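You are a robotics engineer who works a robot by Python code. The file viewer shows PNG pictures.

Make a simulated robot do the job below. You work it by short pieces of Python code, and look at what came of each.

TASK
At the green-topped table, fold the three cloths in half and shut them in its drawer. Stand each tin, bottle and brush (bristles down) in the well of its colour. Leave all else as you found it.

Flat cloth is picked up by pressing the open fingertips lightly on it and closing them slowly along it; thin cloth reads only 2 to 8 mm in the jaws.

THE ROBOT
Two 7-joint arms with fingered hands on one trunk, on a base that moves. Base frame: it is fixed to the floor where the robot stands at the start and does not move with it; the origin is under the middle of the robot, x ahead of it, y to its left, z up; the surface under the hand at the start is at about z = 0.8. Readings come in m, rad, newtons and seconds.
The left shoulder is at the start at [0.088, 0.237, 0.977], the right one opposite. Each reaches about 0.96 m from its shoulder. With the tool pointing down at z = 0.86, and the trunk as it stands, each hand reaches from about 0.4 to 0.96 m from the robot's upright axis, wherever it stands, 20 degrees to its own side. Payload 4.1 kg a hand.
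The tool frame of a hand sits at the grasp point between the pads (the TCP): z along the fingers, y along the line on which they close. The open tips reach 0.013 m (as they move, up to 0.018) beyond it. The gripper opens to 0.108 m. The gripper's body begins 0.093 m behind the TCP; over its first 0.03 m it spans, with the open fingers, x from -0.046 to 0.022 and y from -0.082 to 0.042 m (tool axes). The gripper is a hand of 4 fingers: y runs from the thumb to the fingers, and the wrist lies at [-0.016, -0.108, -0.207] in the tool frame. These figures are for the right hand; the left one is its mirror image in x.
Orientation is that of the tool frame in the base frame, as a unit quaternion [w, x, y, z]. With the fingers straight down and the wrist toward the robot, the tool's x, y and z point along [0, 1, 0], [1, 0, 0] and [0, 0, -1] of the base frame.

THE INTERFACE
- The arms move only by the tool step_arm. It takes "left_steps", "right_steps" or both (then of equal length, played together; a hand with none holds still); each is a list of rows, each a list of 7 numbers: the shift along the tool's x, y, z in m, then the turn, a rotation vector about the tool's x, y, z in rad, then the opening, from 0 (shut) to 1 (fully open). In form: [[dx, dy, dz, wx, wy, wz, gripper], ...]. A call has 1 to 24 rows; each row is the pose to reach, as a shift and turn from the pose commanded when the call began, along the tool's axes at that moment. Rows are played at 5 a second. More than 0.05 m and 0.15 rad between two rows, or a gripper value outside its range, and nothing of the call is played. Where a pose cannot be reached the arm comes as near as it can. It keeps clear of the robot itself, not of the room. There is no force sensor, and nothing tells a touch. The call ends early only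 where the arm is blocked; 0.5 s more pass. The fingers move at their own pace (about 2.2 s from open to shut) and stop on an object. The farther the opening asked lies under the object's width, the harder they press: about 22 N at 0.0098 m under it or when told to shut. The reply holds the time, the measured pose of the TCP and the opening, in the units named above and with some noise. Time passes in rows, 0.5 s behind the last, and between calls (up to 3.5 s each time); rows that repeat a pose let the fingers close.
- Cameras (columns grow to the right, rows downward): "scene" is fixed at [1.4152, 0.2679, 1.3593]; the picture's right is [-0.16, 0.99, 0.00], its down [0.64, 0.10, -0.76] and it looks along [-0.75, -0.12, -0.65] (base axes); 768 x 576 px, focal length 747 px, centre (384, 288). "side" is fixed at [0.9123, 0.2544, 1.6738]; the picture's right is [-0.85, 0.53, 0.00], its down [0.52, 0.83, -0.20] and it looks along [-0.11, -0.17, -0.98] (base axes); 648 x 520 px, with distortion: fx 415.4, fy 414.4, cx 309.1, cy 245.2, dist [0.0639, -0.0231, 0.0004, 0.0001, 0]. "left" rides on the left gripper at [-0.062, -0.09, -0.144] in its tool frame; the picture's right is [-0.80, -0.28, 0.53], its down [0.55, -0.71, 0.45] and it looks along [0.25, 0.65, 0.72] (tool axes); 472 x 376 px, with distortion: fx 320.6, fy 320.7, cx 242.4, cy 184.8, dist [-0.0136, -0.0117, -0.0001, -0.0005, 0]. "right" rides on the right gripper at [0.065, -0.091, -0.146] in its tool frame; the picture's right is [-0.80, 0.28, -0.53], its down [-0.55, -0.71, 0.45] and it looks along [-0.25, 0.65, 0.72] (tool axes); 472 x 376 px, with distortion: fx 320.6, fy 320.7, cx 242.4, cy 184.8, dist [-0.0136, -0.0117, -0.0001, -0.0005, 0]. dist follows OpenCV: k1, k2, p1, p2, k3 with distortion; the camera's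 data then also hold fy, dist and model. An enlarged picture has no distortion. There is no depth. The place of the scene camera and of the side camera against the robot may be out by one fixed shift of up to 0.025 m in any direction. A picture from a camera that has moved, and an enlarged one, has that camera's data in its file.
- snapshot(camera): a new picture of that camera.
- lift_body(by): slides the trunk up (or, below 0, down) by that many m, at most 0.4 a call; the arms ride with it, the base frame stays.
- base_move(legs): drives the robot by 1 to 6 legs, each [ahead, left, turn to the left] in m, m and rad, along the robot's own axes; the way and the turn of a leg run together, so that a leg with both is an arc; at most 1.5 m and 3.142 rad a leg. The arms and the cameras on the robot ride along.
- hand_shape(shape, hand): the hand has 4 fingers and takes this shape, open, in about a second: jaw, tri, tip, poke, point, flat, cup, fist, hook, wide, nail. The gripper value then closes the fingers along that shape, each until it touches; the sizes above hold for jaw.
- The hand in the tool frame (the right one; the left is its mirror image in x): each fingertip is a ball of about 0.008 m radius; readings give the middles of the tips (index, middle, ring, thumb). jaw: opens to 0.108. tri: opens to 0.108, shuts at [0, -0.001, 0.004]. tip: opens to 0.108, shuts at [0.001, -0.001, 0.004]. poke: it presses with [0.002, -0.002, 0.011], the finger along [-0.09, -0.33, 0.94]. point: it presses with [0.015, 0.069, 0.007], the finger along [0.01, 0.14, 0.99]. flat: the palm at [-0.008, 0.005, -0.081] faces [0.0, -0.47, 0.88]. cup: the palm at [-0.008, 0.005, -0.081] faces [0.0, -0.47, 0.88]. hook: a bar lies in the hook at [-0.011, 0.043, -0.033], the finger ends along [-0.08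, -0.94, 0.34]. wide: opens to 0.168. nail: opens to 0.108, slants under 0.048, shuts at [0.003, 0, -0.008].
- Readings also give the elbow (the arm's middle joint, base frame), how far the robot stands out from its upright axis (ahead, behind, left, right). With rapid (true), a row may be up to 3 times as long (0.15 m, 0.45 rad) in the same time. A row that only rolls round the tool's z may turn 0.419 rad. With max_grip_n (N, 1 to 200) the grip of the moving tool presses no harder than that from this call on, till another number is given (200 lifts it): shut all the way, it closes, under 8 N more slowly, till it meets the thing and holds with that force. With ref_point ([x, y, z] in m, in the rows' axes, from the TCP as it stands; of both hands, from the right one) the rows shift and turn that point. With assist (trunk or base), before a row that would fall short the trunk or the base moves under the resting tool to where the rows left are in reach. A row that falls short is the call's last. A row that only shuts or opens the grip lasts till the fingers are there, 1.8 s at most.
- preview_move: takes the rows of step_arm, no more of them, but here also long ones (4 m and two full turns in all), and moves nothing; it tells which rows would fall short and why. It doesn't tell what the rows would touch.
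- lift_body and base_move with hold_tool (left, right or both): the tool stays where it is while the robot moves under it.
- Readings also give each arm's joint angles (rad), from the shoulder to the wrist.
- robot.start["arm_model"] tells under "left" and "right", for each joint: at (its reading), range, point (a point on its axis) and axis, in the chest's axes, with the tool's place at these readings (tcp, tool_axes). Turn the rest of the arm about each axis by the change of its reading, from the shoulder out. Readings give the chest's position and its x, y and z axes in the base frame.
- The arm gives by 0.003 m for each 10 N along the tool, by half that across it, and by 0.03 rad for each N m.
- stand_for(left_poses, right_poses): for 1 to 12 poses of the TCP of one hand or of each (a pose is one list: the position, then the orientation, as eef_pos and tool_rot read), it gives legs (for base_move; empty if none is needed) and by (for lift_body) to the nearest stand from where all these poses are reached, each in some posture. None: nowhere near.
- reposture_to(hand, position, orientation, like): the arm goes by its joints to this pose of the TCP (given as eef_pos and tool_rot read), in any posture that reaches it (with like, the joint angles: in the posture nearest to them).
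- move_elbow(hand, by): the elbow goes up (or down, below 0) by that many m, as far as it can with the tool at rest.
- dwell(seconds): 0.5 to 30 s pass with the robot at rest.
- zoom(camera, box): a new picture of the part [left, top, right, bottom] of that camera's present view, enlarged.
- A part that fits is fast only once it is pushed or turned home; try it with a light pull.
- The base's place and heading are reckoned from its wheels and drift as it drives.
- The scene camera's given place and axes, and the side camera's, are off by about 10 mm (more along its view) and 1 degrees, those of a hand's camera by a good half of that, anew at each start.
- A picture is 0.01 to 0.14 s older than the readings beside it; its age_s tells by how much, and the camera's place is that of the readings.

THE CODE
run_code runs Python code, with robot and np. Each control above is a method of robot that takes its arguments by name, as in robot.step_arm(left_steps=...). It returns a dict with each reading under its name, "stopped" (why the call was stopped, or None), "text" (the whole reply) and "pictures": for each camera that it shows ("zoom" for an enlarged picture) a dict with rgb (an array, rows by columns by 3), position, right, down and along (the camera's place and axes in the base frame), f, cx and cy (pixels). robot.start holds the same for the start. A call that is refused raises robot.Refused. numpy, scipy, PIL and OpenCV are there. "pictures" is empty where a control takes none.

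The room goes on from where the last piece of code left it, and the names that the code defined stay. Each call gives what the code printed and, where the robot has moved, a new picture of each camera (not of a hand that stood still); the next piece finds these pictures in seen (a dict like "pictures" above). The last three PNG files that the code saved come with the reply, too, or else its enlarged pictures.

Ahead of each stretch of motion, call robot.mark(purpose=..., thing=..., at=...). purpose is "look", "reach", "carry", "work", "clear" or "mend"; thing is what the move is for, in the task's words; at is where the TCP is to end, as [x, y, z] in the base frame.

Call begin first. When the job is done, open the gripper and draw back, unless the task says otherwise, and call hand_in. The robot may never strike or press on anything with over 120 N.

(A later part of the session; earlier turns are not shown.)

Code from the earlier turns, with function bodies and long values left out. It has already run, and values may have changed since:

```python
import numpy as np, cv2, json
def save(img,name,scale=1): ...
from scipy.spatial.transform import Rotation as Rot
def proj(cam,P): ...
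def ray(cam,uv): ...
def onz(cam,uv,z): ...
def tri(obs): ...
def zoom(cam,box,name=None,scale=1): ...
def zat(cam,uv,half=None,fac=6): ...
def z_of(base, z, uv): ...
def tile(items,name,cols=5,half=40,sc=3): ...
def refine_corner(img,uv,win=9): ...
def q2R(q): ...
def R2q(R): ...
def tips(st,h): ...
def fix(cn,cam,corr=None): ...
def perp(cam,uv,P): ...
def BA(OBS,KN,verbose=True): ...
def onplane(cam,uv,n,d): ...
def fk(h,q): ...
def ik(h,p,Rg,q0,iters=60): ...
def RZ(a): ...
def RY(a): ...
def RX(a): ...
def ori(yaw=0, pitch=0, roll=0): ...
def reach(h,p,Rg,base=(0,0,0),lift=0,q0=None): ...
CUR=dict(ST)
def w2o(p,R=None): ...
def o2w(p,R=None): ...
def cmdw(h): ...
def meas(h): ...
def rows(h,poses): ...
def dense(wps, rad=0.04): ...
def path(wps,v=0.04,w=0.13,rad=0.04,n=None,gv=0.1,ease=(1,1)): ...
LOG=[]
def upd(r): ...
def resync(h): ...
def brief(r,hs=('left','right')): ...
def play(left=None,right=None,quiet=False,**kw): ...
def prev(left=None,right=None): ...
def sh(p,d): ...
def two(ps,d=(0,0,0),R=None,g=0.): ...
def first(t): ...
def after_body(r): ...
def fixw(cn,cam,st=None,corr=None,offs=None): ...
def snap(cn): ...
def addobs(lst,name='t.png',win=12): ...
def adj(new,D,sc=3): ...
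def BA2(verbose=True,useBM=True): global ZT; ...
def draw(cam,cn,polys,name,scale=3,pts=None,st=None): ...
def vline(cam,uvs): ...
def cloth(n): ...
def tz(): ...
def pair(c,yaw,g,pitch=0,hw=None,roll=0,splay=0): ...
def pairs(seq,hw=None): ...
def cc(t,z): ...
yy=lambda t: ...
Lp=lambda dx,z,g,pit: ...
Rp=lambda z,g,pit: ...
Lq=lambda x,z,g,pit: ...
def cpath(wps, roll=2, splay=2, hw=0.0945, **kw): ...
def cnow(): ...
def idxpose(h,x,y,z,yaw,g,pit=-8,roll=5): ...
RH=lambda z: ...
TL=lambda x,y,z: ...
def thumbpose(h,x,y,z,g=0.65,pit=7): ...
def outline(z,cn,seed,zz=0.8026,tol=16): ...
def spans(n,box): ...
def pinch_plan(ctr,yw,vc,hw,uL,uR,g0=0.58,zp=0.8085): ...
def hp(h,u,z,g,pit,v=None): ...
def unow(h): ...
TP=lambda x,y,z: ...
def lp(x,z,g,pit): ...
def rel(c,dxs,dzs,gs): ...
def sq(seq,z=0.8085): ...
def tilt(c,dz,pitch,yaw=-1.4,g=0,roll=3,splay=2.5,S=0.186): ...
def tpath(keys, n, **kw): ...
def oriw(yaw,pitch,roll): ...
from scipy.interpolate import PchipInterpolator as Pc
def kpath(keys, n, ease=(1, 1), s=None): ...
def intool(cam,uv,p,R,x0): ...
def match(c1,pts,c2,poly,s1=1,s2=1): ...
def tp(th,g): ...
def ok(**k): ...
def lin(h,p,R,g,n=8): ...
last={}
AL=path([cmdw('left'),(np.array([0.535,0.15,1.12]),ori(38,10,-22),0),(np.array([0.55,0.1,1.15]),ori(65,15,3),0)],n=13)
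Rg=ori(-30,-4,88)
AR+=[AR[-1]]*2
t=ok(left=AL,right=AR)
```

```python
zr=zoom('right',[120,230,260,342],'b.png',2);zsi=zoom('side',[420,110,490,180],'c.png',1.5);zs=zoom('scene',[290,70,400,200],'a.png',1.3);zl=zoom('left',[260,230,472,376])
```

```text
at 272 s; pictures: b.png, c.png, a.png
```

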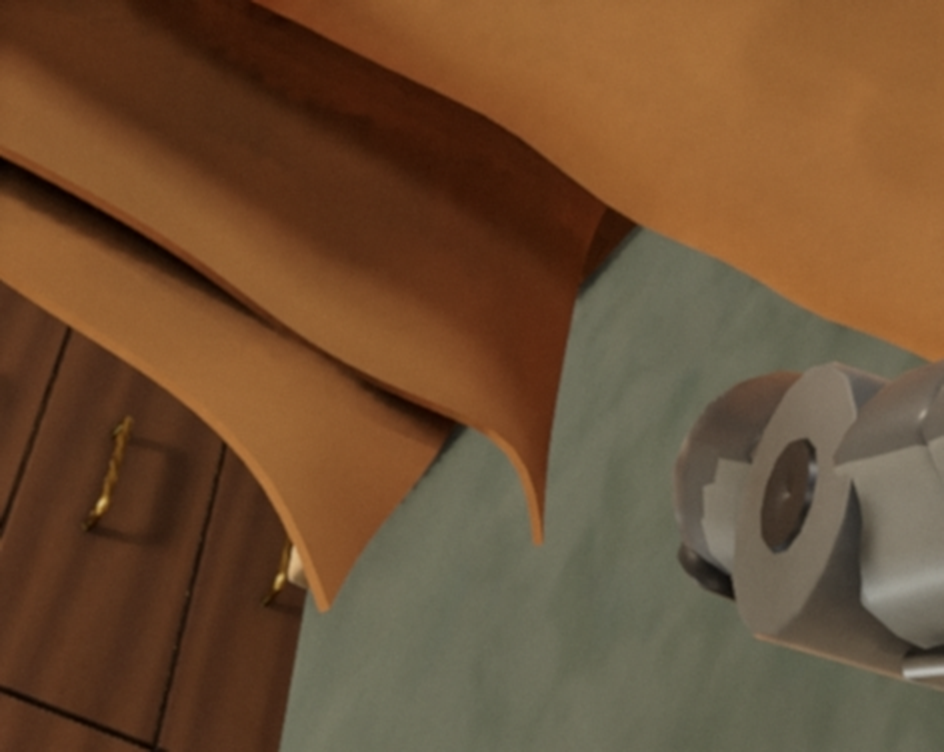

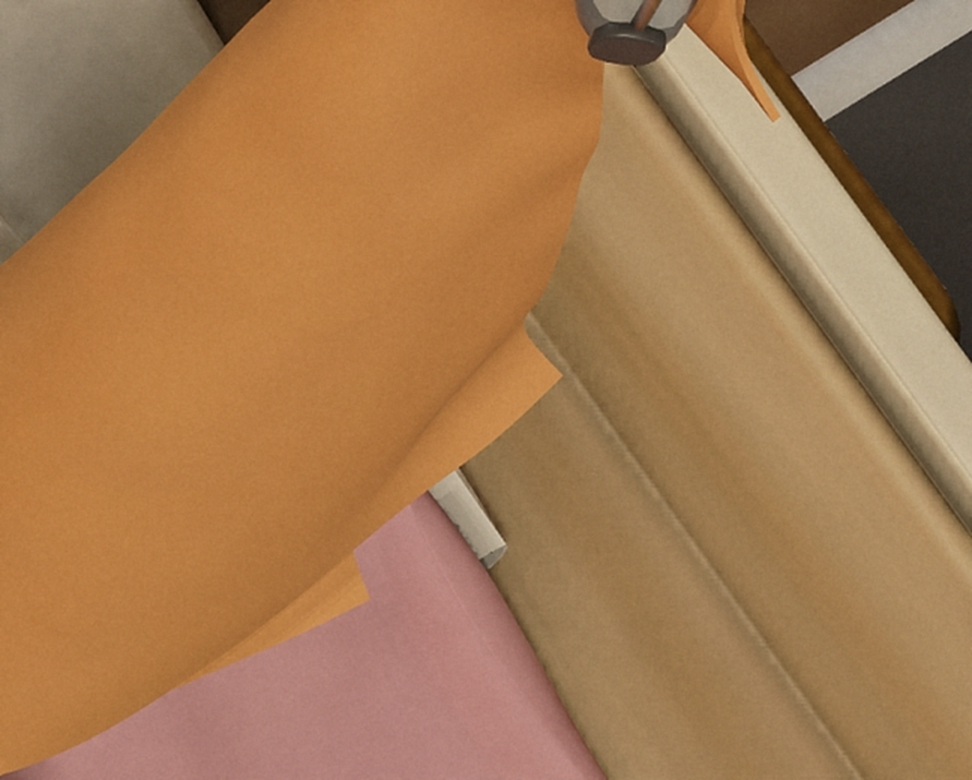

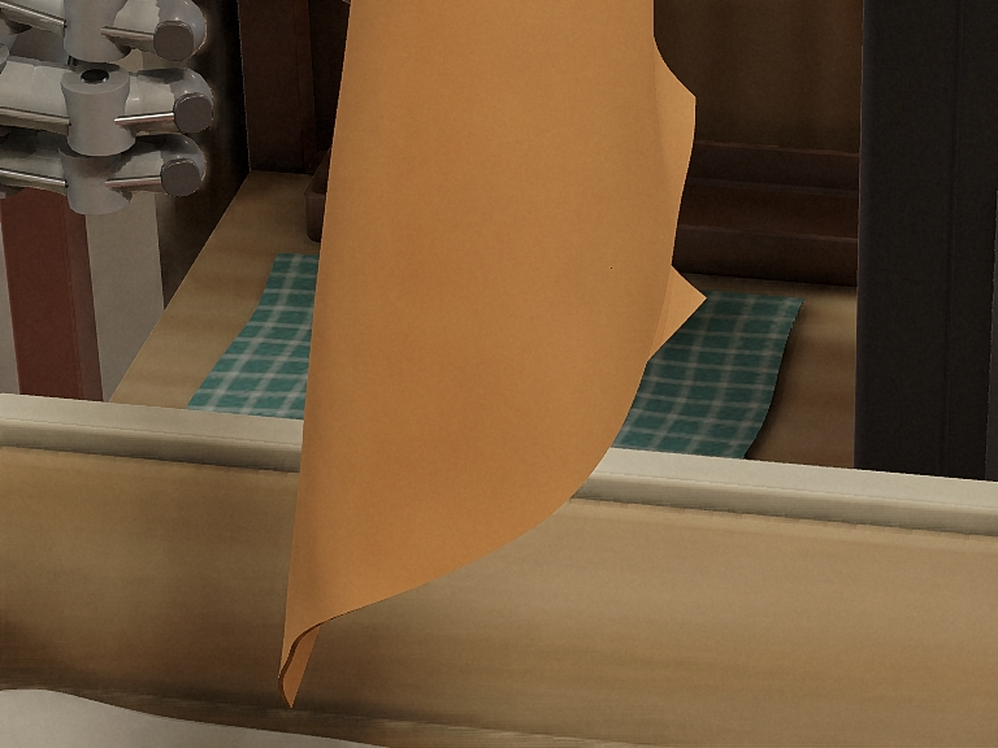

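```python
cr,ci,cs,cl=fixw('right',zr),fixw('side',zsi),fixw('scene',zs),fixw('left',zl)
print('fl',tri([(cr,np.array((327,610))/2),(ci,np.array((562,376))/1.5),(cs,np.array((695,97))/1.3)]))
print('nr',tri([(cr,np.array((540,545))/2),(ci,np.array((368,599))/1.5),(cs,np.array((707,298))/1.3)]))
print('fl up');match(cr,[(300,555),(270,490),(215,425)],ci,[(562,376),(540,350),(522,325),(535,305)],2,1.5)
print('fl down');match(cr,[(355,565),(400,505),(450,440)],ci,[(562,376),(500,430),(440,485),(355,548)],2,1.5)
print('nr up');match(cr,[(530,490),(505,445)],cs,[(707,298),(672,267),(660,250)],2,1.3)
print('nr down');match(cr,[(545,480),(555,400),(575,305)],ci,[(368,599),(300,625),(240,655),(175,688)],2,1.5)
print('bottom',tri([(cs,np.array((292,708))/1.3),(fixw('side',snap('side')),(378,163))]))
```

```text
fl (array([0.4997, 0.1116, 0.9652]), [0.002112328973268841, 0.00229569116670412, 0.003660463890355872])
nr (array([0.5327, 0.1202, 0.9318]), [0.0019414457228747592, 0.0015293533517609565, 0.003053752423716233])
fl up
(300, 555) [0.5022 0.1055 0.9709] 0.0
(270, 490) [0.5031 0.0997 0.9784] 0.0
(215, 425) [0.5108 0.1023 0.9856] 0.0008
fl down
(355, 565) [0.5092 0.1107 0.9615] 0.0001
(400, 505) [0.5235 0.1127 0.9555] 0.0002
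(450, 440) [0.5376 0.1129 0.9494] 0.0003
nr up
(530, 490) [0.5298 0.1102 0.9404] 0.0045
(505, 445) [0.5369 0.1114 0.9439] 0.0045
nr down
(545, 480) [0.5429 0.1167 0.932 ] 0.0001
(555, 400) [0.5573 0.1153 0.9317] 0.0001
(575, 305) [0.5713 0.1125 0.932 ] 0.0046
bottom (array([0.6132, 0.0372, 0.8662]), [0.004794168835687375, 0.004794168835687331])
at 272 s; pictures: none, as the robot has not moved
```

```python
def via(h,keys,g,n=16):
    return path([cmdw(h)]+[(np.array(p,float),R,g) for p,R in keys],n=n,ease=(0,0))
P=(0.50,0.10,0.965);P0=(0.44,0.06,0.965)
for yw,pit,rl in((-55,0,90),(-65,0,90),(-75,0,90),(-65,-20,90),(-65,20,90),(-75,30,90),(-65,0,110),(-75,0,110),(-65,0,70)):
    print(yw,pit,rl,ok(right=via('right',[(P0,ori(yw,pit,rl)),(P,ori(yw,pit,rl))],0.4)))
for yw,pit,rl in((90,0,-90),(90,0,-60),(90,0,-45),(100,0,-75)):
    print(yw,pit,rl,ok(right=via('right',[((0.44,0.02,0.97),ori(0,80,0)),(P0,ori(yw,pit,rl)),(P,ori(yw,pit,rl))],0.4,n=22)))
```

```text
-55 0 90 right hand would fall short: row 10, 11, 12, 13, 14, 15, 16 (row 10: the arm would meet the robot's body; short by 0.004 m and 0.035 rad; another post
-65 0 90 right hand would fall short: row 9, 10, 11, 12, 13, 14, 15, 16 (row 9: the arm would meet the robot's body; short by 0.007 m and 0.07 rad; another pos
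-75 0 90 right hand would fall short: row 7, 8, 9, 10, 11, 12, 13, 14, 15, 16 (row 7: the arm would meet the robot's body; short by 0.004 m and 0.052 rad; anot
-65 -20 90 right hand would fall short: row 8, 9, 10, 11, 12, 13, 14, 15, 16 (row 8: the arm would meet the robot's body; short by 0.004 m and 0.035 rad; another
-65 20 90 right hand would fall short: row 10, 11, 12, 13, 14, 15, 16 (row 10: the arm would meet the robot's body; short by 0.005 m and 0.07 rad; another postu
-75 30 90 right hand would fall short: row 9, 10, 11, 12, 13, 14, 15, 16 (row 9: the arm would meet the robot's body; short by 0.006 m and 0.105 rad; another po
-65 0 110 right hand would fall short: row 10, 11, 12, 13, 14, 15, 16 (row 10: the arm would meet the robot's body; short by 0.004 m and 0.052 rad; another post
-75 0 110 right hand would fall short: row 8, 9, 10, 11, 12, 13, 14, 15, 16 (row 8: the arm would meet the robot's body; short by 0.003 m and 0.035 rad; another
-65 0 70 right hand would fall short: row 8, 9, 10, 11, 12, 13, 14, 15, 16 (row 8: the arm would meet the robot's body; short by 0.007 m and 0.07 rad; another 
90 0 -90 right hand would fall short: row 9, 10, 11, 12, 13, 14, 15, 16, 17, 18, 19, 20, 21 (row 9: joint 5, 7 at its end (1 is at the shoulder); short by 0.00
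90 0 -60 right hand would fall short: row 9, 10, 11, 12, 13, 14, 15, 16, 17, 18, 19 (row 9: joint 5, 7 at its end (1 is at the shoulder); short by 0.002 m and 
90 0 -45 right hand would fall short: row 9, 10, 11, 12, 13, 14, 15, 16 (row 9: joint 5, 7 at its end (1 is at the shoulder); short by 0.003 m and 0.087 rad; a
100 0 -75 right hand would fall short: row 9, 10, 11, 12, 13, 14, 15, 16, 17, 18, 19, 20, 21, 22 (row 9: joint 5, 7 at its end (1 is at the shoulder); short by
at 272 s; pictures: scene, side
```

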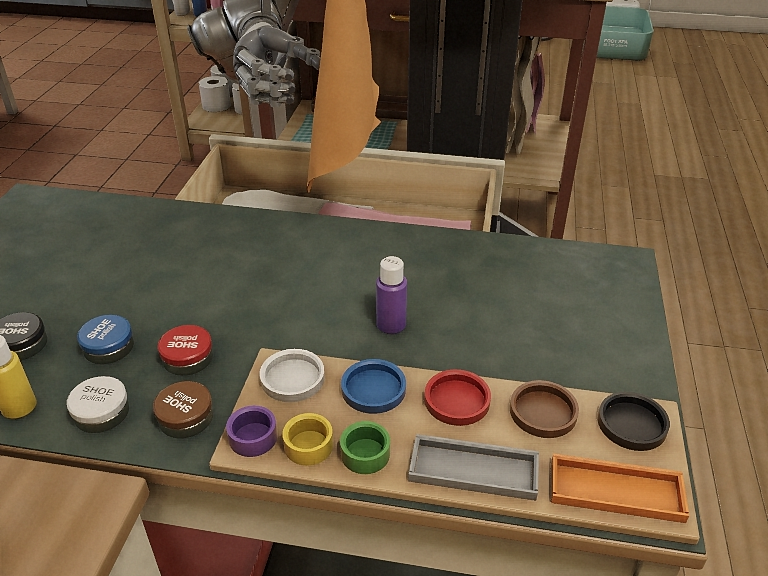

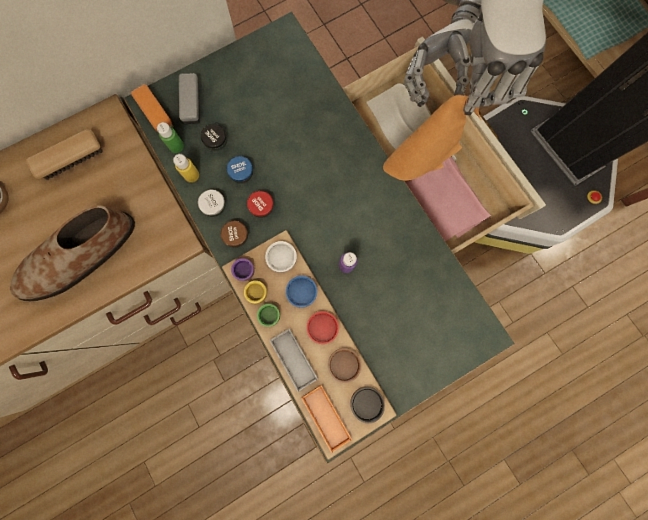

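```python
def ip(I,R,g): return (np.array(I)-R@np.array([0.009,0.008+0.054*g,0.004]),R,g)
I=np.array([0.528,0.101,0.971])
for yw,pit,rl in((-40,0,90),(-43,0,90),(-46,0,90),(-50,0,90),(-46,15,90),(-52,15,90),(-50,25,90),(-56,25,90),(-46,0,102),(-52,15,102)):
    R=ori(yw,pit,rl)
    A=path([cmdw('right'),ip(I-0.035*R[:,2],R,0.35),ip(I,R,0.35)],n=10)+[ip(I,R,g) for g in(0.2,0.1,0)]
    print(yw,pit,rl,ok(right=A))
```

```text
-40 0 90 OK
-43 0 90 OK
-46 0 90 right hand would fall short: row 8, 9, 10, 11, 12, 13 (row 8: the arm would meet the robot's body; short by 0.011 m and 0.0 rad; another posture of th
-50 0 90 right hand would fall short: row 7, 8, 9, 10, 11, 12, 13 (row 7: the arm would meet the robot's body; short by 0.01 m and 0.052 rad; another posture o
-46 15 90 OK
-52 15 90 right hand would fall short: row 8, 9, 10, 11, 12, 13 (row 8: the arm would meet the robot's body; short by 0.011 m and 0.017 rad; another posture of 
-50 25 90 OK
-56 25 90 right hand would fall short: row 8, 9, 10, 11, 12, 13 (row 8: the arm would meet the robot's body; short by 0.003 m and 0.017 rad; another posture of 
-46 0 102 OK
-52 15 102 OK
at 272 s; pictures: scene, side
```

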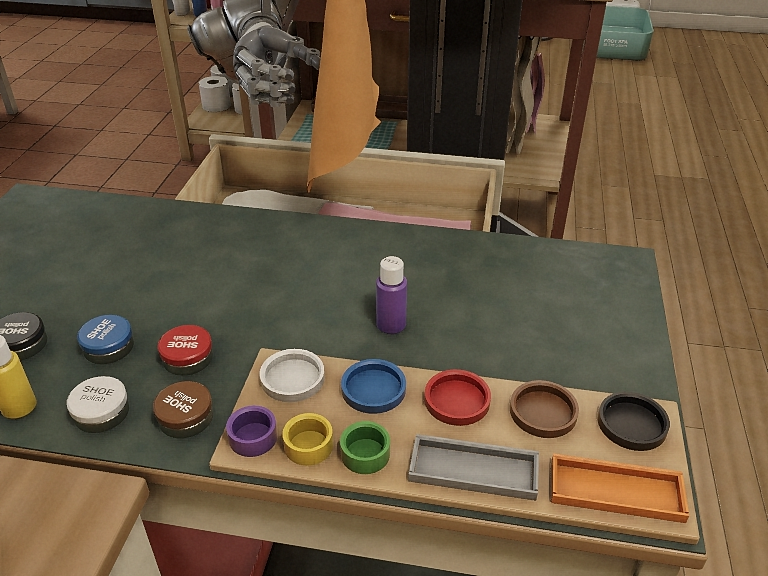

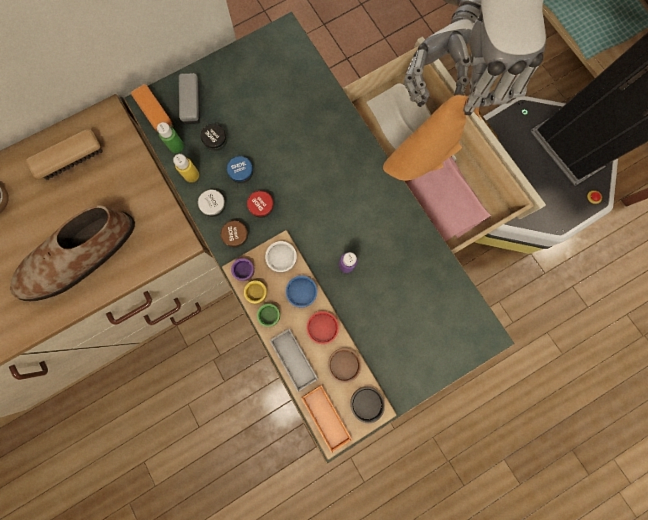

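```python
print(cmdw('left')); print(cmdw('right'))
print(meas('left')); print(meas('right'))
from PIL import Image
for cn in ['scene','side','right']:
    r=robot.snapshot(camera=cn)
    Image.fromarray(r['pictures'][cn]['rgb']).save(f'/tmp/s_{cn}.png')
```

```text
(array([0.55, 0.1 , 1.15]), array([[-0.9108,  0.4082,  0.0618],
       [ 0.4098,  0.8754,  0.2564],
       [ 0.0506,  0.2588, -0.9646]]), 0.0)
(array([0.475, 0.005, 0.97 ]), array([[ 0.0778,  0.8639,  0.4976],
       [-0.0046, -0.4988,  0.8667],
       [ 0.997 , -0.0698, -0.0348]]), 0.45)
(array([0.5483, 0.1019, 1.151 ]), array([[-0.91  ,  0.4103,  0.0603],
       [ 0.4115,  0.8757,  0.2527],
       [ 0.0509,  0.2548, -0.9657]]))
(array([0.4738, 0.0059, 0.9694]), array([[ 0.0787,  0.8631,  0.4988],
       [-0.0038, -0.5001,  0.866 ],
       [ 0.9969, -0.0701, -0.0361]]))
at 272 s; pictures: s_scene.png, s_side.png, s_right.png
```

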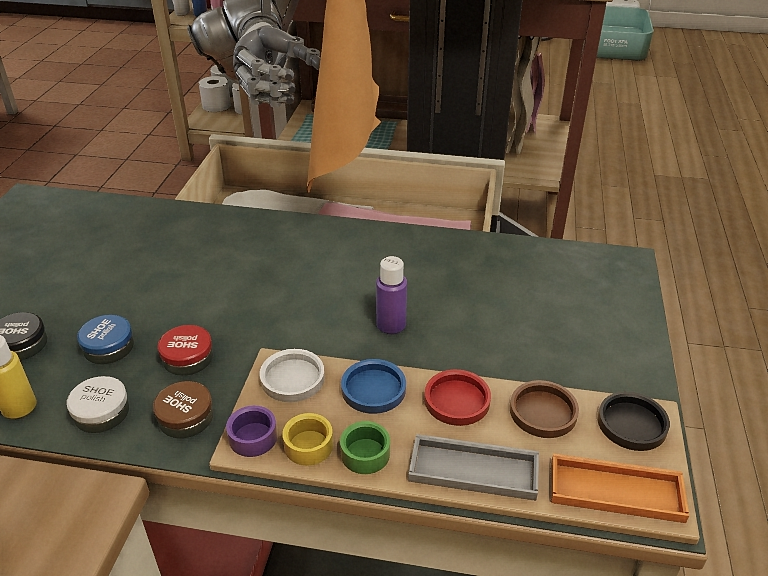

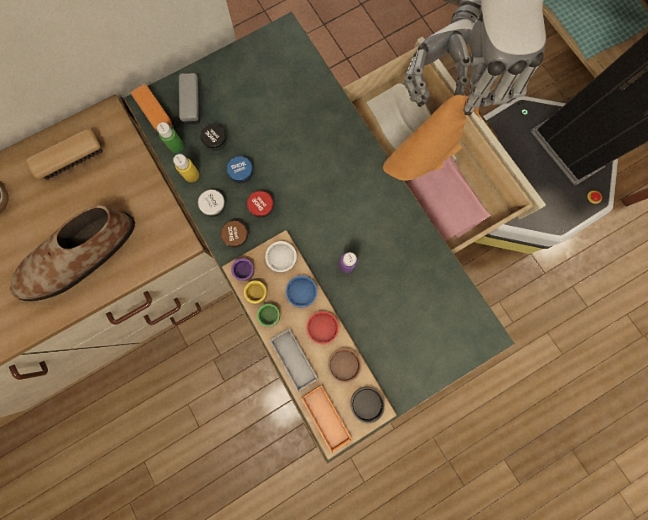

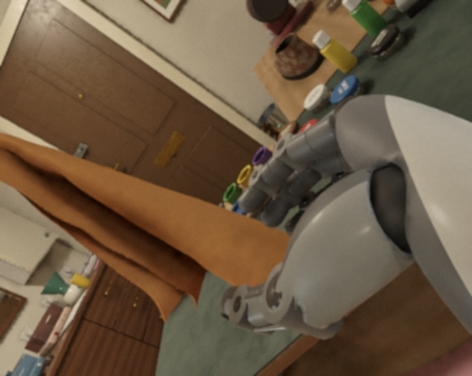

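```python
import cv2
def ov(cn,box,pts,name,scale=1):
    z=zoom(cn,box); c=fixw(cn,z); im=np.ascontiguousarray(z['rgb'].copy())
    if scale!=1: im=cv2.resize(im,None,fx=scale,fy=scale,interpolation=cv2.INTER_CUBIC)
    for k,p in pts.items():
        u=(proj(c,p)[0]+0.5)*scale-0.5
        cv2.circle(im,(int(round(u[0])),int(round(u[1]))),4,(0,255,255),1)
        cv2.putText(im,k,(int(u[0])+6,int(u[1])-4),cv2.FONT_HERSHEY_SIMPLEX,0.45,(0,255,255),1)
    Image.fromarray(im).save('/tmp/'+name); return c
pts={'fl':(0.4997,0.1116,0.9652),'I':(0.528,0.101,0.971),'nr':(0.533,0.120,0.932)}
c1=ov('scene',[260,20,460,170],pts,'a1.png')
c2=ov('right',[60,190,300,376],pts,'a2.png',1.6)
c3=ov('side',[390,70,520,180],pts,'a3.png')
```

```text
at 272 s; pictures: a1.png, a2.png, a3.png
```

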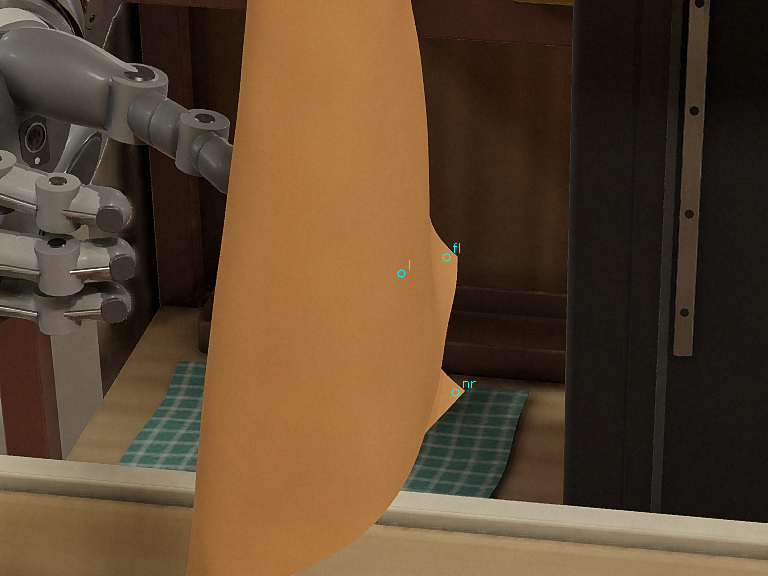

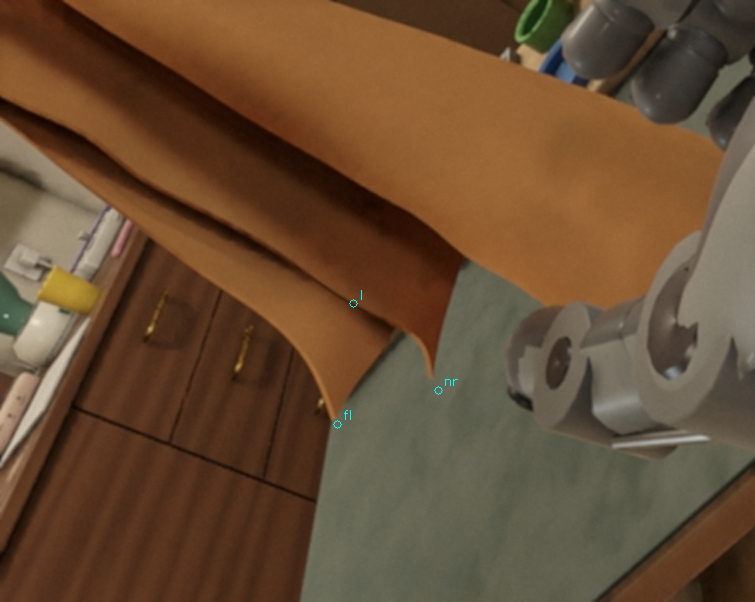

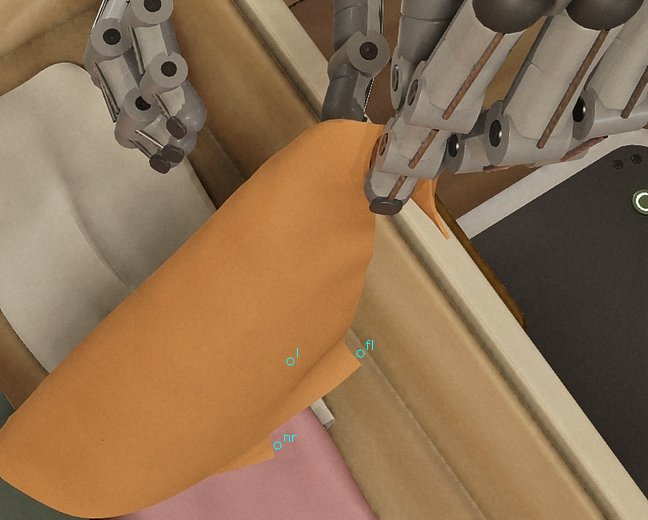

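```python
print('fl',tri([(c1,(458,256)),(c2,(337/1.6,422/1.6)),(c3,(361,364))]))
print('nr',tri([(c1,(465,390)),(c2,(433/1.6,378/1.6)),(c3,(275,458))]))
print('fl',tri([(c1,(458,256)),(c3,(361,364))]))
print('nr',tri([(c1,(465,390)),(c3,(275,458))]))
for R in (ori(-46,15,90),ori(-52,15,102),ori(-43,0,90)):
    print(R.T.round(2))
print(CUR['left_fingertips'],CUR['right_fingertips'])
```

```text
fl (array([0.5018, 0.1152, 0.9652]), [0.0015606112540568567, 0.0017023448940023233, 0.0004415321413799506])
nr (array([0.5376, 0.1234, 0.9336]), [0.0015113857360072457, 0.002085209479097442, 0.0010333931268806283])
fl (array([0.5031, 0.1161, 0.9673]), [8.608917222518788e-05, 8.608917222518085e-05])
nr (array([0.5386, 0.1245, 0.9357]), [0.00027893488844716615, 0.00027893488844716794])
[[-0.18  0.19  0.97]
 [ 0.67 -0.69  0.26]
 [ 0.72  0.69 -0.  ]]
[[-0.32  0.07  0.94]
 [ 0.59 -0.76  0.26]
 [ 0.74  0.64  0.2 ]]
[[ 0.    0.    1.  ]
 [ 0.73 -0.68  0.  ]
 [ 0.68  0.73 -0.  ]]
[[-0.0118, 0.0071, 0.006], [0.0112, -0.0076, 0.0004], [0.0268, -0.0001, -0.0001], [-0.0034, 0.0012, 0.0021]] [[0.0089, 0.0314, 0.0034], [-0.0101, 0.0322, 0.0041], [-0.0267, 0.0321, -0.0003], [-0.003, -0.032, 0.0032]]
at 272 s; pictures: none, as the robot has not moved
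```

```python
I=np.array([0.529,0.104,0.971]);Rg=ori(-46,15,90)
P=path([cmdw('right'),ip(I-0.035*Rg[:,2],Rg,0.35),ip(I,Rg,0.35)],v=0.016,w=0.09,rad=0.02)
print(len(P),ok(right=P))
if ok(right=P)=='OK':
    robot.mark(purpose='mend',thing='orange cloth',at=[float(x) for x in P[-1][0]])
    r=play(right=P)
```

```text
10 OK
t 274.9 stopped None base [-0.096, 0.1903, 0.004] chest z 1.1379
  right [0.5086 0.1198 0.9548] err [-0.0011  0.0016 -0.0006] rot err [-0.001  0.003 -0.001] w 0.0387 elbow [-0.003, -0.013, 0.756] q [-0.044, -0.084, -0.058, 2.131, -2.866, 0.387, -2.11]
at 275 s; pictures: scene, right, side
```

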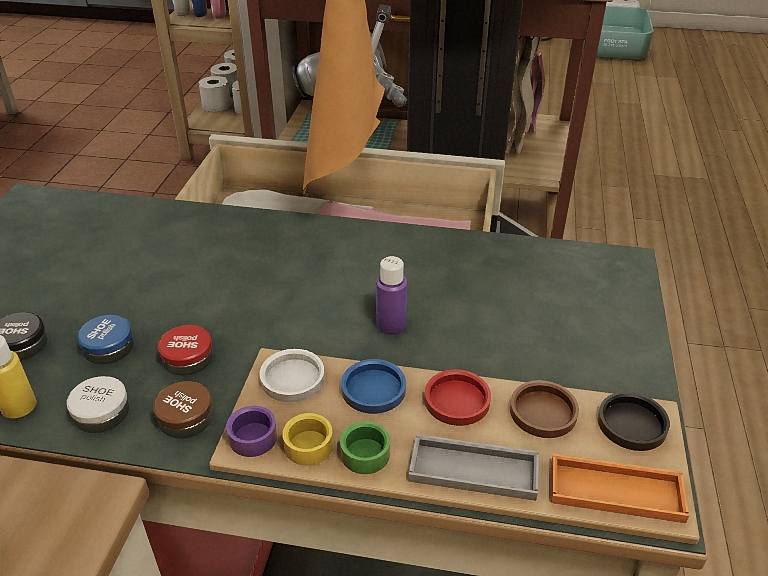

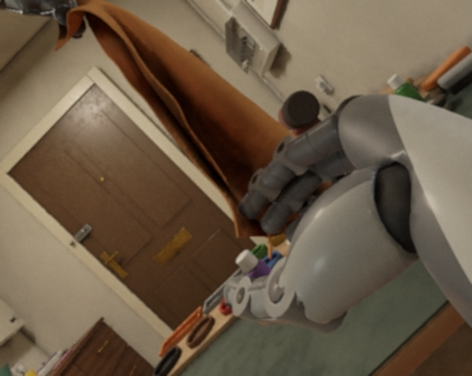

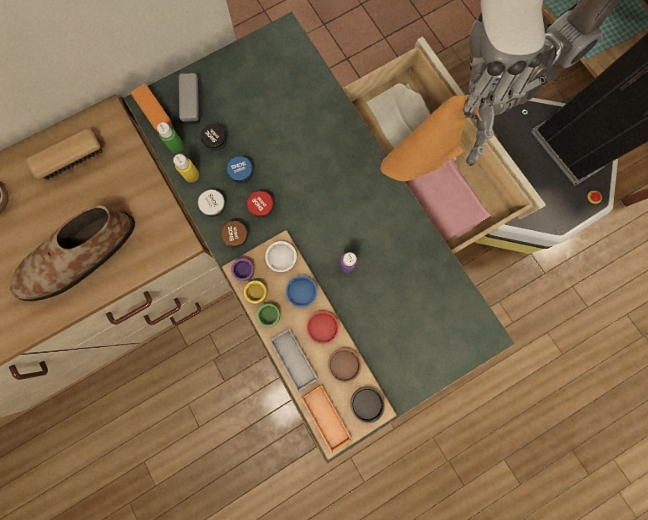

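```python
def tipsw(h):
    p,R=meas(h); return p+np.array(CUR[h+'_fingertips'])@R.T
T=tipsw('right');print(T)
pts={'i':T[0],'m':T[1],'r':T[2],'t':T[3]}
c1=ov('scene',[280,20,440,140],pts,'a1.png')
c2=ov('right',[150,150,350,330],pts,'a2.png',1.6)
c3=ov('side',[420,90,520,180],pts,'a3.png')
```

```text
[[0.5272 0.1058 0.9704]
 [0.5298 0.1025 0.9521]
 [0.5314 0.0953 0.9355]
 [0.4918 0.1405 0.9463]]
at 275 s; pictures: a1.png, a2.png, a3.png
```

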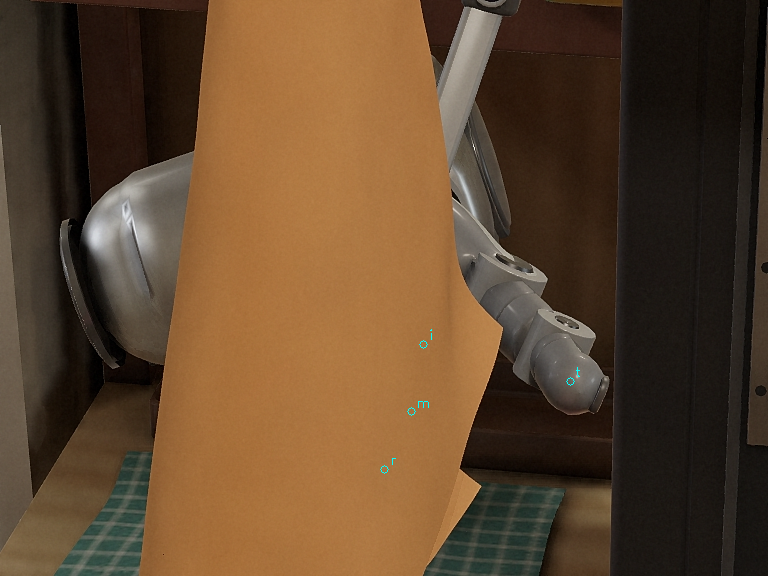

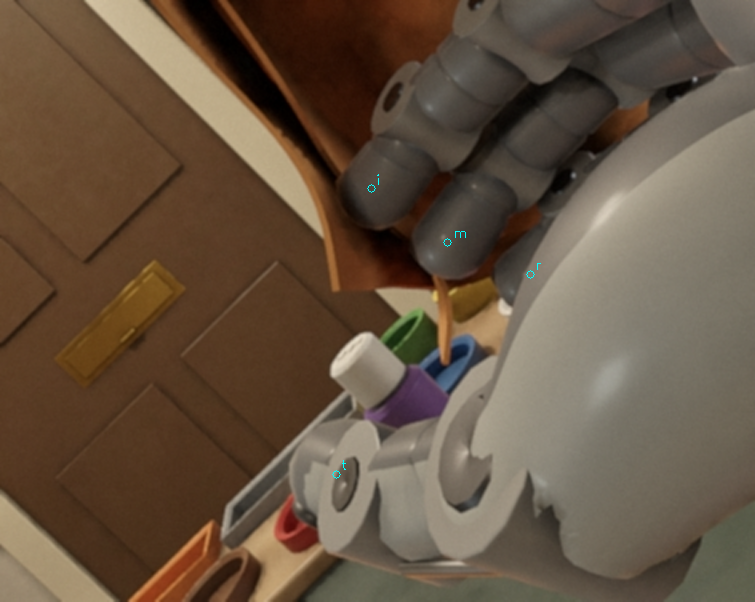

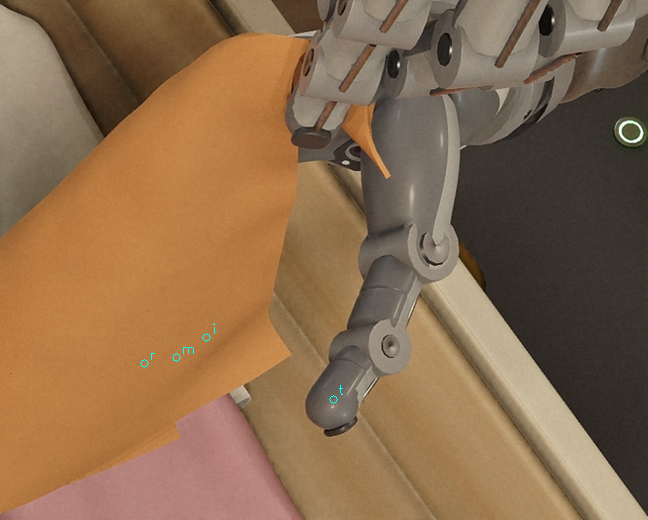

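```python
fl=tri([(c1,(502,327)),(c2,(335/1.6,291/1.6)),(c3,(291,354))]);print(fl)
nr=tri([(c1,(481,487)),(c2,(447/1.6,365/1.6)),(c3,(179,438))]);print(nr)
p,R=meas('right')
print('fl tool',(fl[0]-p)@R,'nr tool',(nr[0]-p)@R)
print((T-p)@R)
# points on flap edges
print(tri([(c1,(462,275)),(c2,(300/1.6,150/1.6))]))
match(c3,[(270,320),(240,380),(205,402)],c2,[(250,95),(300,150),(322,220),(335,291),(430,290)],1,1.6)
```

```text
(array([0.5044, 0.1229, 0.9655]), [0.0009142327559477606, 0.0014079706486298585, 0.0009835406489561763])
(array([0.5351, 0.1217, 0.9331]), [0.0011036464660789632, 0.0017009487533609952, 0.0010854275873358789])
fl tool [ 0.0117 -0.0022 -0.0009] nr tool [-0.0252  0.0109  0.0205]
[[ 0.0092  0.0263  0.0036]
 [-0.0096  0.0256  0.0033]
 [-0.0272  0.0274 -0.0005]
 [-0.0013 -0.0278  0.0023]]
(array([0.5147, 0.1118, 0.9853]), [0.0023974816579497363, 0.0023974816579497844])
(270, 320) [0.511  0.1132 0.9784] 0.0
(240, 380) [0.521  0.1215 0.9601] 0.0001
(205, 402) [0.5371 0.1223 0.9642] 0.0
at 275 s; pictures: none, as the robot has not moved
```

```python
I2=np.array([0.534,0.107,0.983])
P=[ip(I*0.6+I2*0.4,Rg,0.35),ip(I*0.15+I2*0.85,Rg,0.34),ip(I2,Rg,0.3),ip(I2,Rg,0.23),ip(I2,Rg,0.16),ip(I2,Rg,0.09),ip(I2,Rg,0.03),ip(I2,Rg,0.0),ip(I2,Rg,0.0)]
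print(ok(right=P))
if ok(right=P)=='OK':
    r=play(right=P,max_grip_n=8)
    T=tipsw('right');print(T,np.linalg.norm(T[0]-T[3]),np.linalg.norm(T[1]-T[3]),CUR['right_fingertips'])
    pts={'i':T[0],'m':T[1],'r':T[2],'t':T[3]}
    c1=ov('scene',[280,10,440,130],pts,'a1.png')
    c2=ov('right',[150,150,350,330],pts,'a2.png',1.6)
    c3=ov('side',[420,90,520,180],pts,'a3.png')
```

```text
OK
t 277.7 stopped None base [-0.096, 0.1903, 0.004] chest z 1.1379
  right [0.5264 0.1089 0.9727] err [-0.001   0.0008  0.0004] rot err [ 0.     0.002 -0.002] w 0.0 elbow [0.023, -0.017, 0.757] q [0.024, -0.077, -0.01, 2.126, -2.852, 0.447, -2.103]
[[0.5302 0.1112 0.9835]
 [0.5346 0.1081 0.9643]
 [0.5318 0.103  0.9469]
 [0.5211 0.1192 0.9706]] 0.017677386684688344 0.01855720884184899 [[0.0102, 0.0038, 0.0043], [-0.0097, 0.0039, 0.0053], [-0.0269, 0.0011, -0.0002], [0.0009, -0.0112, 0.0033]]
at 279 s; pictures: scene, right, side, a1.png, a2.png, a3.png
```

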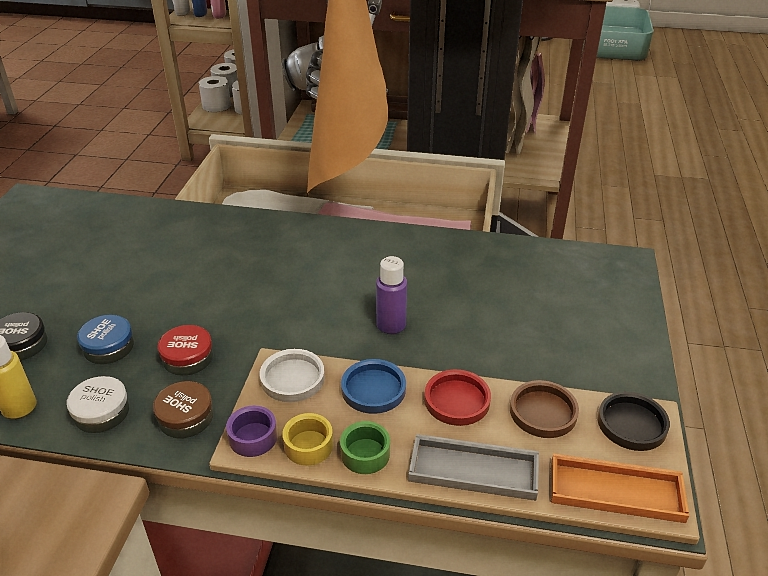

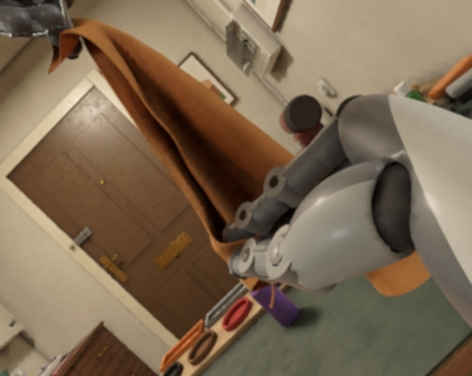

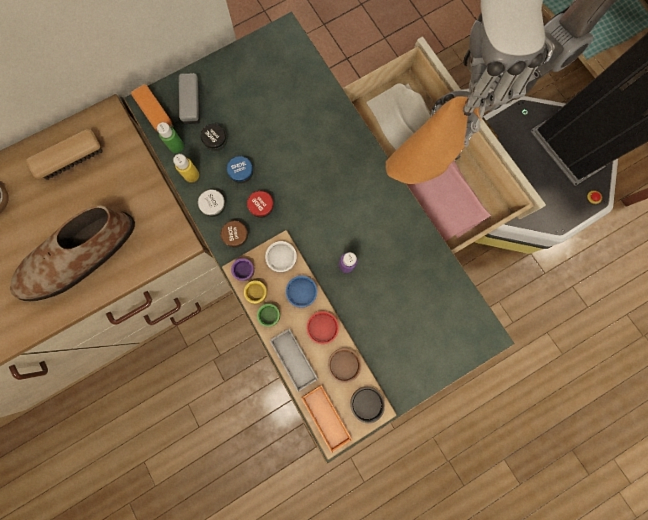

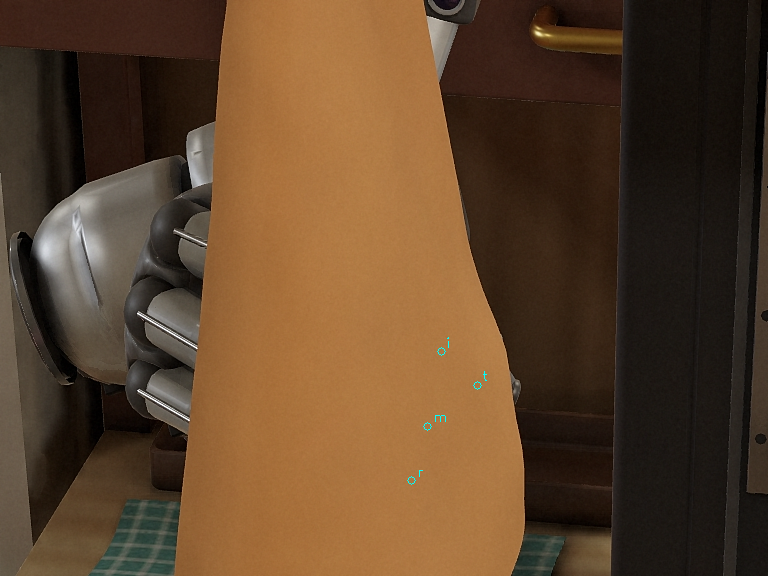

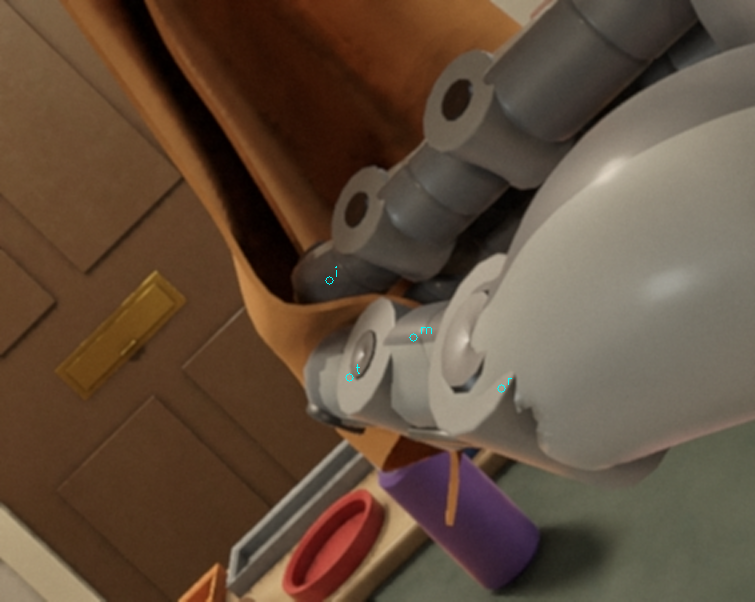

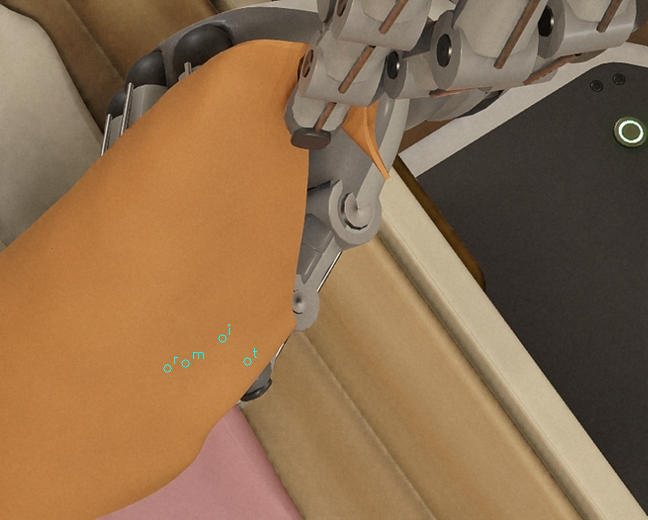

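```python
from scipy.spatial.transform import RotationSpline
def spath(keys,n,s=None,ease=(1,1)):
    s=np.arange(len(keys),dtype=float) if s is None else np.array(s,float)
    k=np.ones(n)
    if n>=4:
        if ease[0]:k[[0,1]]=[.4,.8]
        if ease[1]:k[[-1,-2]]=[.4,.8]
    t=np.clip(np.cumsum(k)/k.sum()*(s[-1]-s[0])+s[0],s[0],s[-1])
    P=Pc(s,np.array([np.array(x[0],float) for x in keys]))(t);G=Pc(s,[x[2] for x in keys])(t)
    Rk=Rot.from_matrix([x[1] for x in keys]);m=Rk[len(keys)//2]
    V=Pc(s,(Rk*m.inv()).as_rotvec())(t);Rs=Rot.from_rotvec(V)*m
    return [(P[i],Rs[i].as_matrix(),float(np.clip(G[i],0,1))) for i in range(n)]
def stepmax(h,P):
    Q=[cmdw(h)]+P
    return round(max(np.linalg.norm(Q[i+1][0]-Q[i][0]) for i in range(len(P))),3),round(max(Rot.from_matrix(Q[i+1][1]@Q[i][1].T).magnitude() for i in range(len(P))),3)
print(CUR['left_joints'] if 'left_joints' in CUR else list(CUR.keys()))
KL=[cmdw('left'),((0.555,0.145,1.115),ori(48,14,-10),0),((0.545,0.17,1.05),ori(27,12,-32),0),((0.535,0.165,1.01),ori(10,8,-52),0.0)]
KR=[cmdw('right'),((0.505,0.065,1.0),ori(-32,14,66),0),((0.49,0.035,1.07),ori(-16,12,38),0),((0.49,0.04,1.12),ori(-5,10,12),0)]
PL=spath(KL,16,ease=(1,0));PR=spath(KR,16,ease=(1,0))
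print([round(np.linalg.norm(a[0]-b[0]),3) for a,b in zip(PL,PR)],stepmax('left',PL),stepmax('right',PR))
print(prev(left=PL,right=PR))
```

```text
['stopped', 'text', 't', 'left_eef_pos', 'left_tool_rot', 'left_width', 'left_shape', 'left_fingertips', 'left_joint angles', 'left_elbow', 'right_eef_pos', 'right_tool_rot', 'right_width', 'right_shape', 'right_fingertips', 'right_joint angles', 'right_elbow', 'trunk travel left (down, up)', 'robot x, y, heading', 'stands out', 'chest position', 'chest axes', 'pictures', 'arm_model', "right joints allow a turn about the tool's z of", "left joints allow a turn about the tool's z of"]
[np.float64(0.177), np.float64(0.172), np.float64(0.166), np.float64(0.159), np.float64(0.153), np.float64(0.148), np.float64(0.142), np.float64(0.139), np.float64(0.139), np.float64(0.143), np.float64(0.147), np.float64(0.151), np.float64(0.156), np.float64(0.162), np.float64(0.168), np.float64(0.172)] (np.float64(0.016), 0.125) (np.float64(0.018), 0.104)
every row is in reach
left fingertips at the last pose, as now bent (base frame): [[0.542, 0.159, 1.017], [0.527, 0.176, 1.001], [0.534, 0.187, 0.989], [0.535, 0.167, 1.011]]
right fingertips at the last pose, as now bent (base frame): [[0.494, 0.056, 1.118], [0.493, 0.035, 1.113], [0.489, 0.018, 1.115], [0.481, 0.047, 1.114]]
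at 279 s; pictures: scene, side
```

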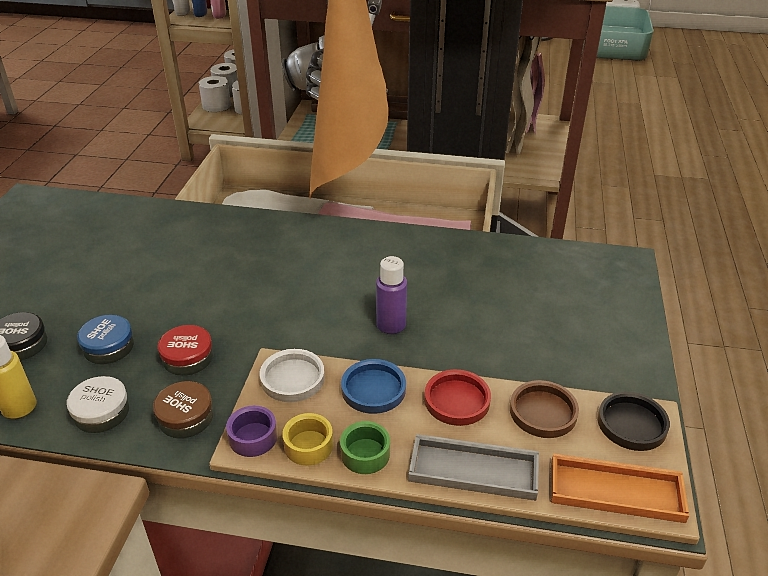

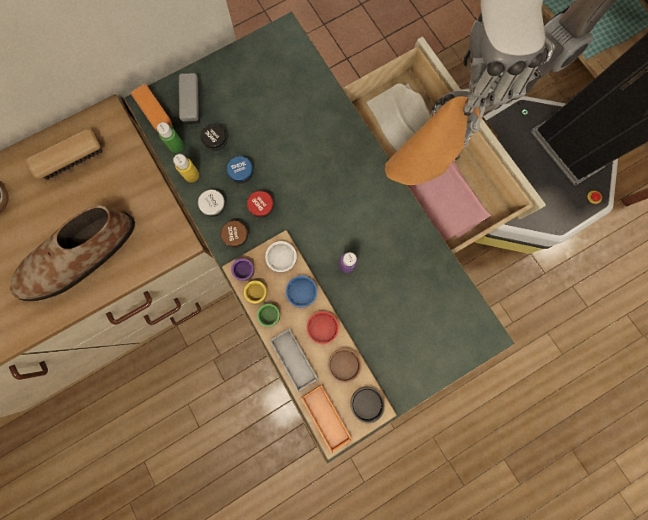

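```python
KL=[cmdw('left'),((0.55,0.15,1.125),ori(48,14,-10),0),((0.53,0.18,1.08),ori(27,12,-32),0),((0.51,0.175,1.05),ori(10,8,-52),0.0)]
KR=[cmdw('right'),((0.50,0.065,1.005),ori(-32,14,66),0),((0.48,0.035,1.08),ori(-16,12,38),0),((0.475,0.035,1.13),ori(-5,10,12),0)]
PL=spath(KL,18);PR=spath(KR,18)
print([float(round(np.linalg.norm(a[0]-b[0]),3)) for a,b in zip(PL,PR)],stepmax('left',PL),stepmax('right',PR))
o=ok(left=PL,right=PR);print(o)
if o=='OK':
    robot.mark(purpose='mend',thing='orange cloth',at=[0.475,0.035,1.13])
    r=play(left=PL,right=PR)
    print(CUR['left_fingertips'],CUR['right_fingertips'])
```

```text
[0.177, 0.173, 0.168, 0.163, 0.159, 0.156, 0.153, 0.15, 0.149, 0.151, 0.153, 0.153, 0.154, 0.156, 0.159, 0.162, 0.164, 0.165] (np.float64(0.012), 0.116) (np.float64(0.017), 0.096)
OK
t 283.1 stopped None base [-0.096, 0.1903, 0.004] chest z 1.1378
  left [0.5068 0.1772 1.0513] err [-0.0032  0.0022  0.0013] rot err [ 0.002  0.003 -0.004] w 0.0 elbow [0.3, 0.662, 1.196] q [1.468, 1.037, -1.58, 2.314, 0.185, -0.925, 2.672]
  right [0.473  0.0366 1.1303] err [-0.002   0.0016  0.0003] rot err [ 0.001  0.002 -0.   ] w 0.0 elbow [0.299, -0.286, 1.13] q [1.168, 0.969, -0.34, 2.107, -2.084, 1.836, -1.984]
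[[-0.0126, 0.0076, 0.0057], [0.0108, -0.0079, 0.0], [0.0268, -0.0001, -0.0001], [-0.0034, 0.0012, 0.0021]] [[0.0107, 0.002, 0.0034], [-0.0091, 0.0035, 0.0054], [-0.0269, 0.0011, -0.0002], [0.001, -0.009, 0.0052]]
at 283 s; pictures: scene, right, left, side
```

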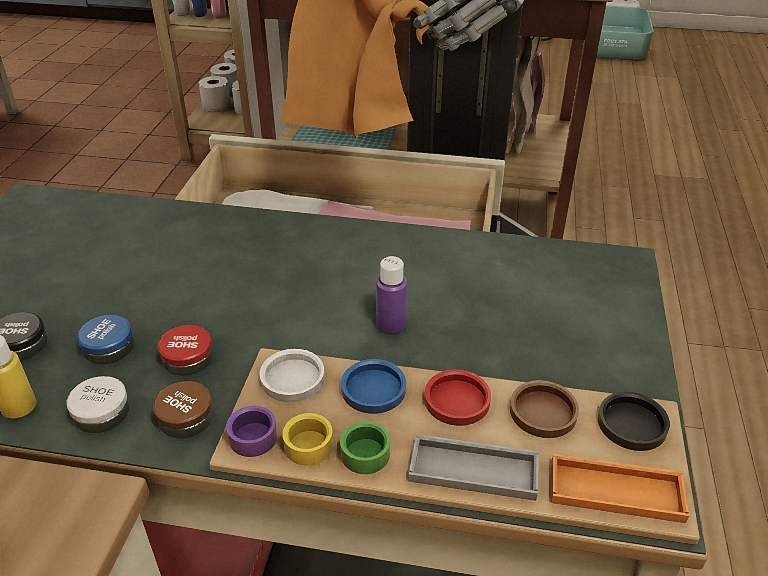

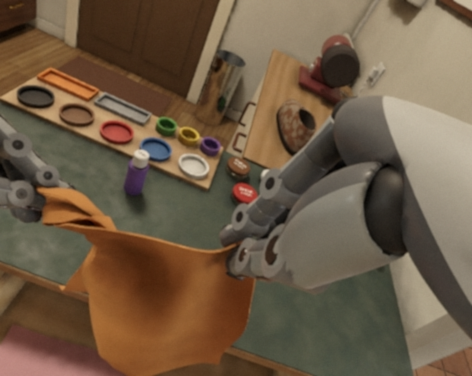

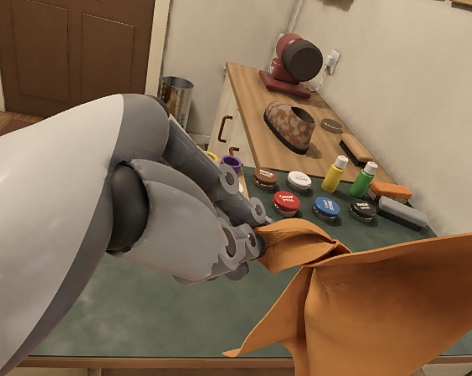

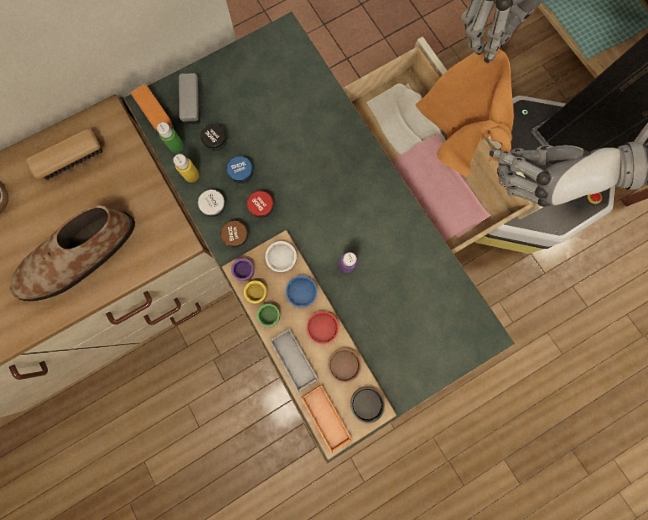

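```python
T=tipsw('right');TL=tipsw('left')
pts={'i':T[0],'m':T[1],'r':T[2],'t':T[3]}
c2=ov('right',[180,200,320,312],pts,'a2.png',1.6)
c3=ov('side',[440,10,540,90],pts,'a3.png')
c4=ov('left',[200,160,472,376],{},'a4.png',1.6)
```

```text
at 285 s; pictures: a2.png, a3.png, a4.png
```

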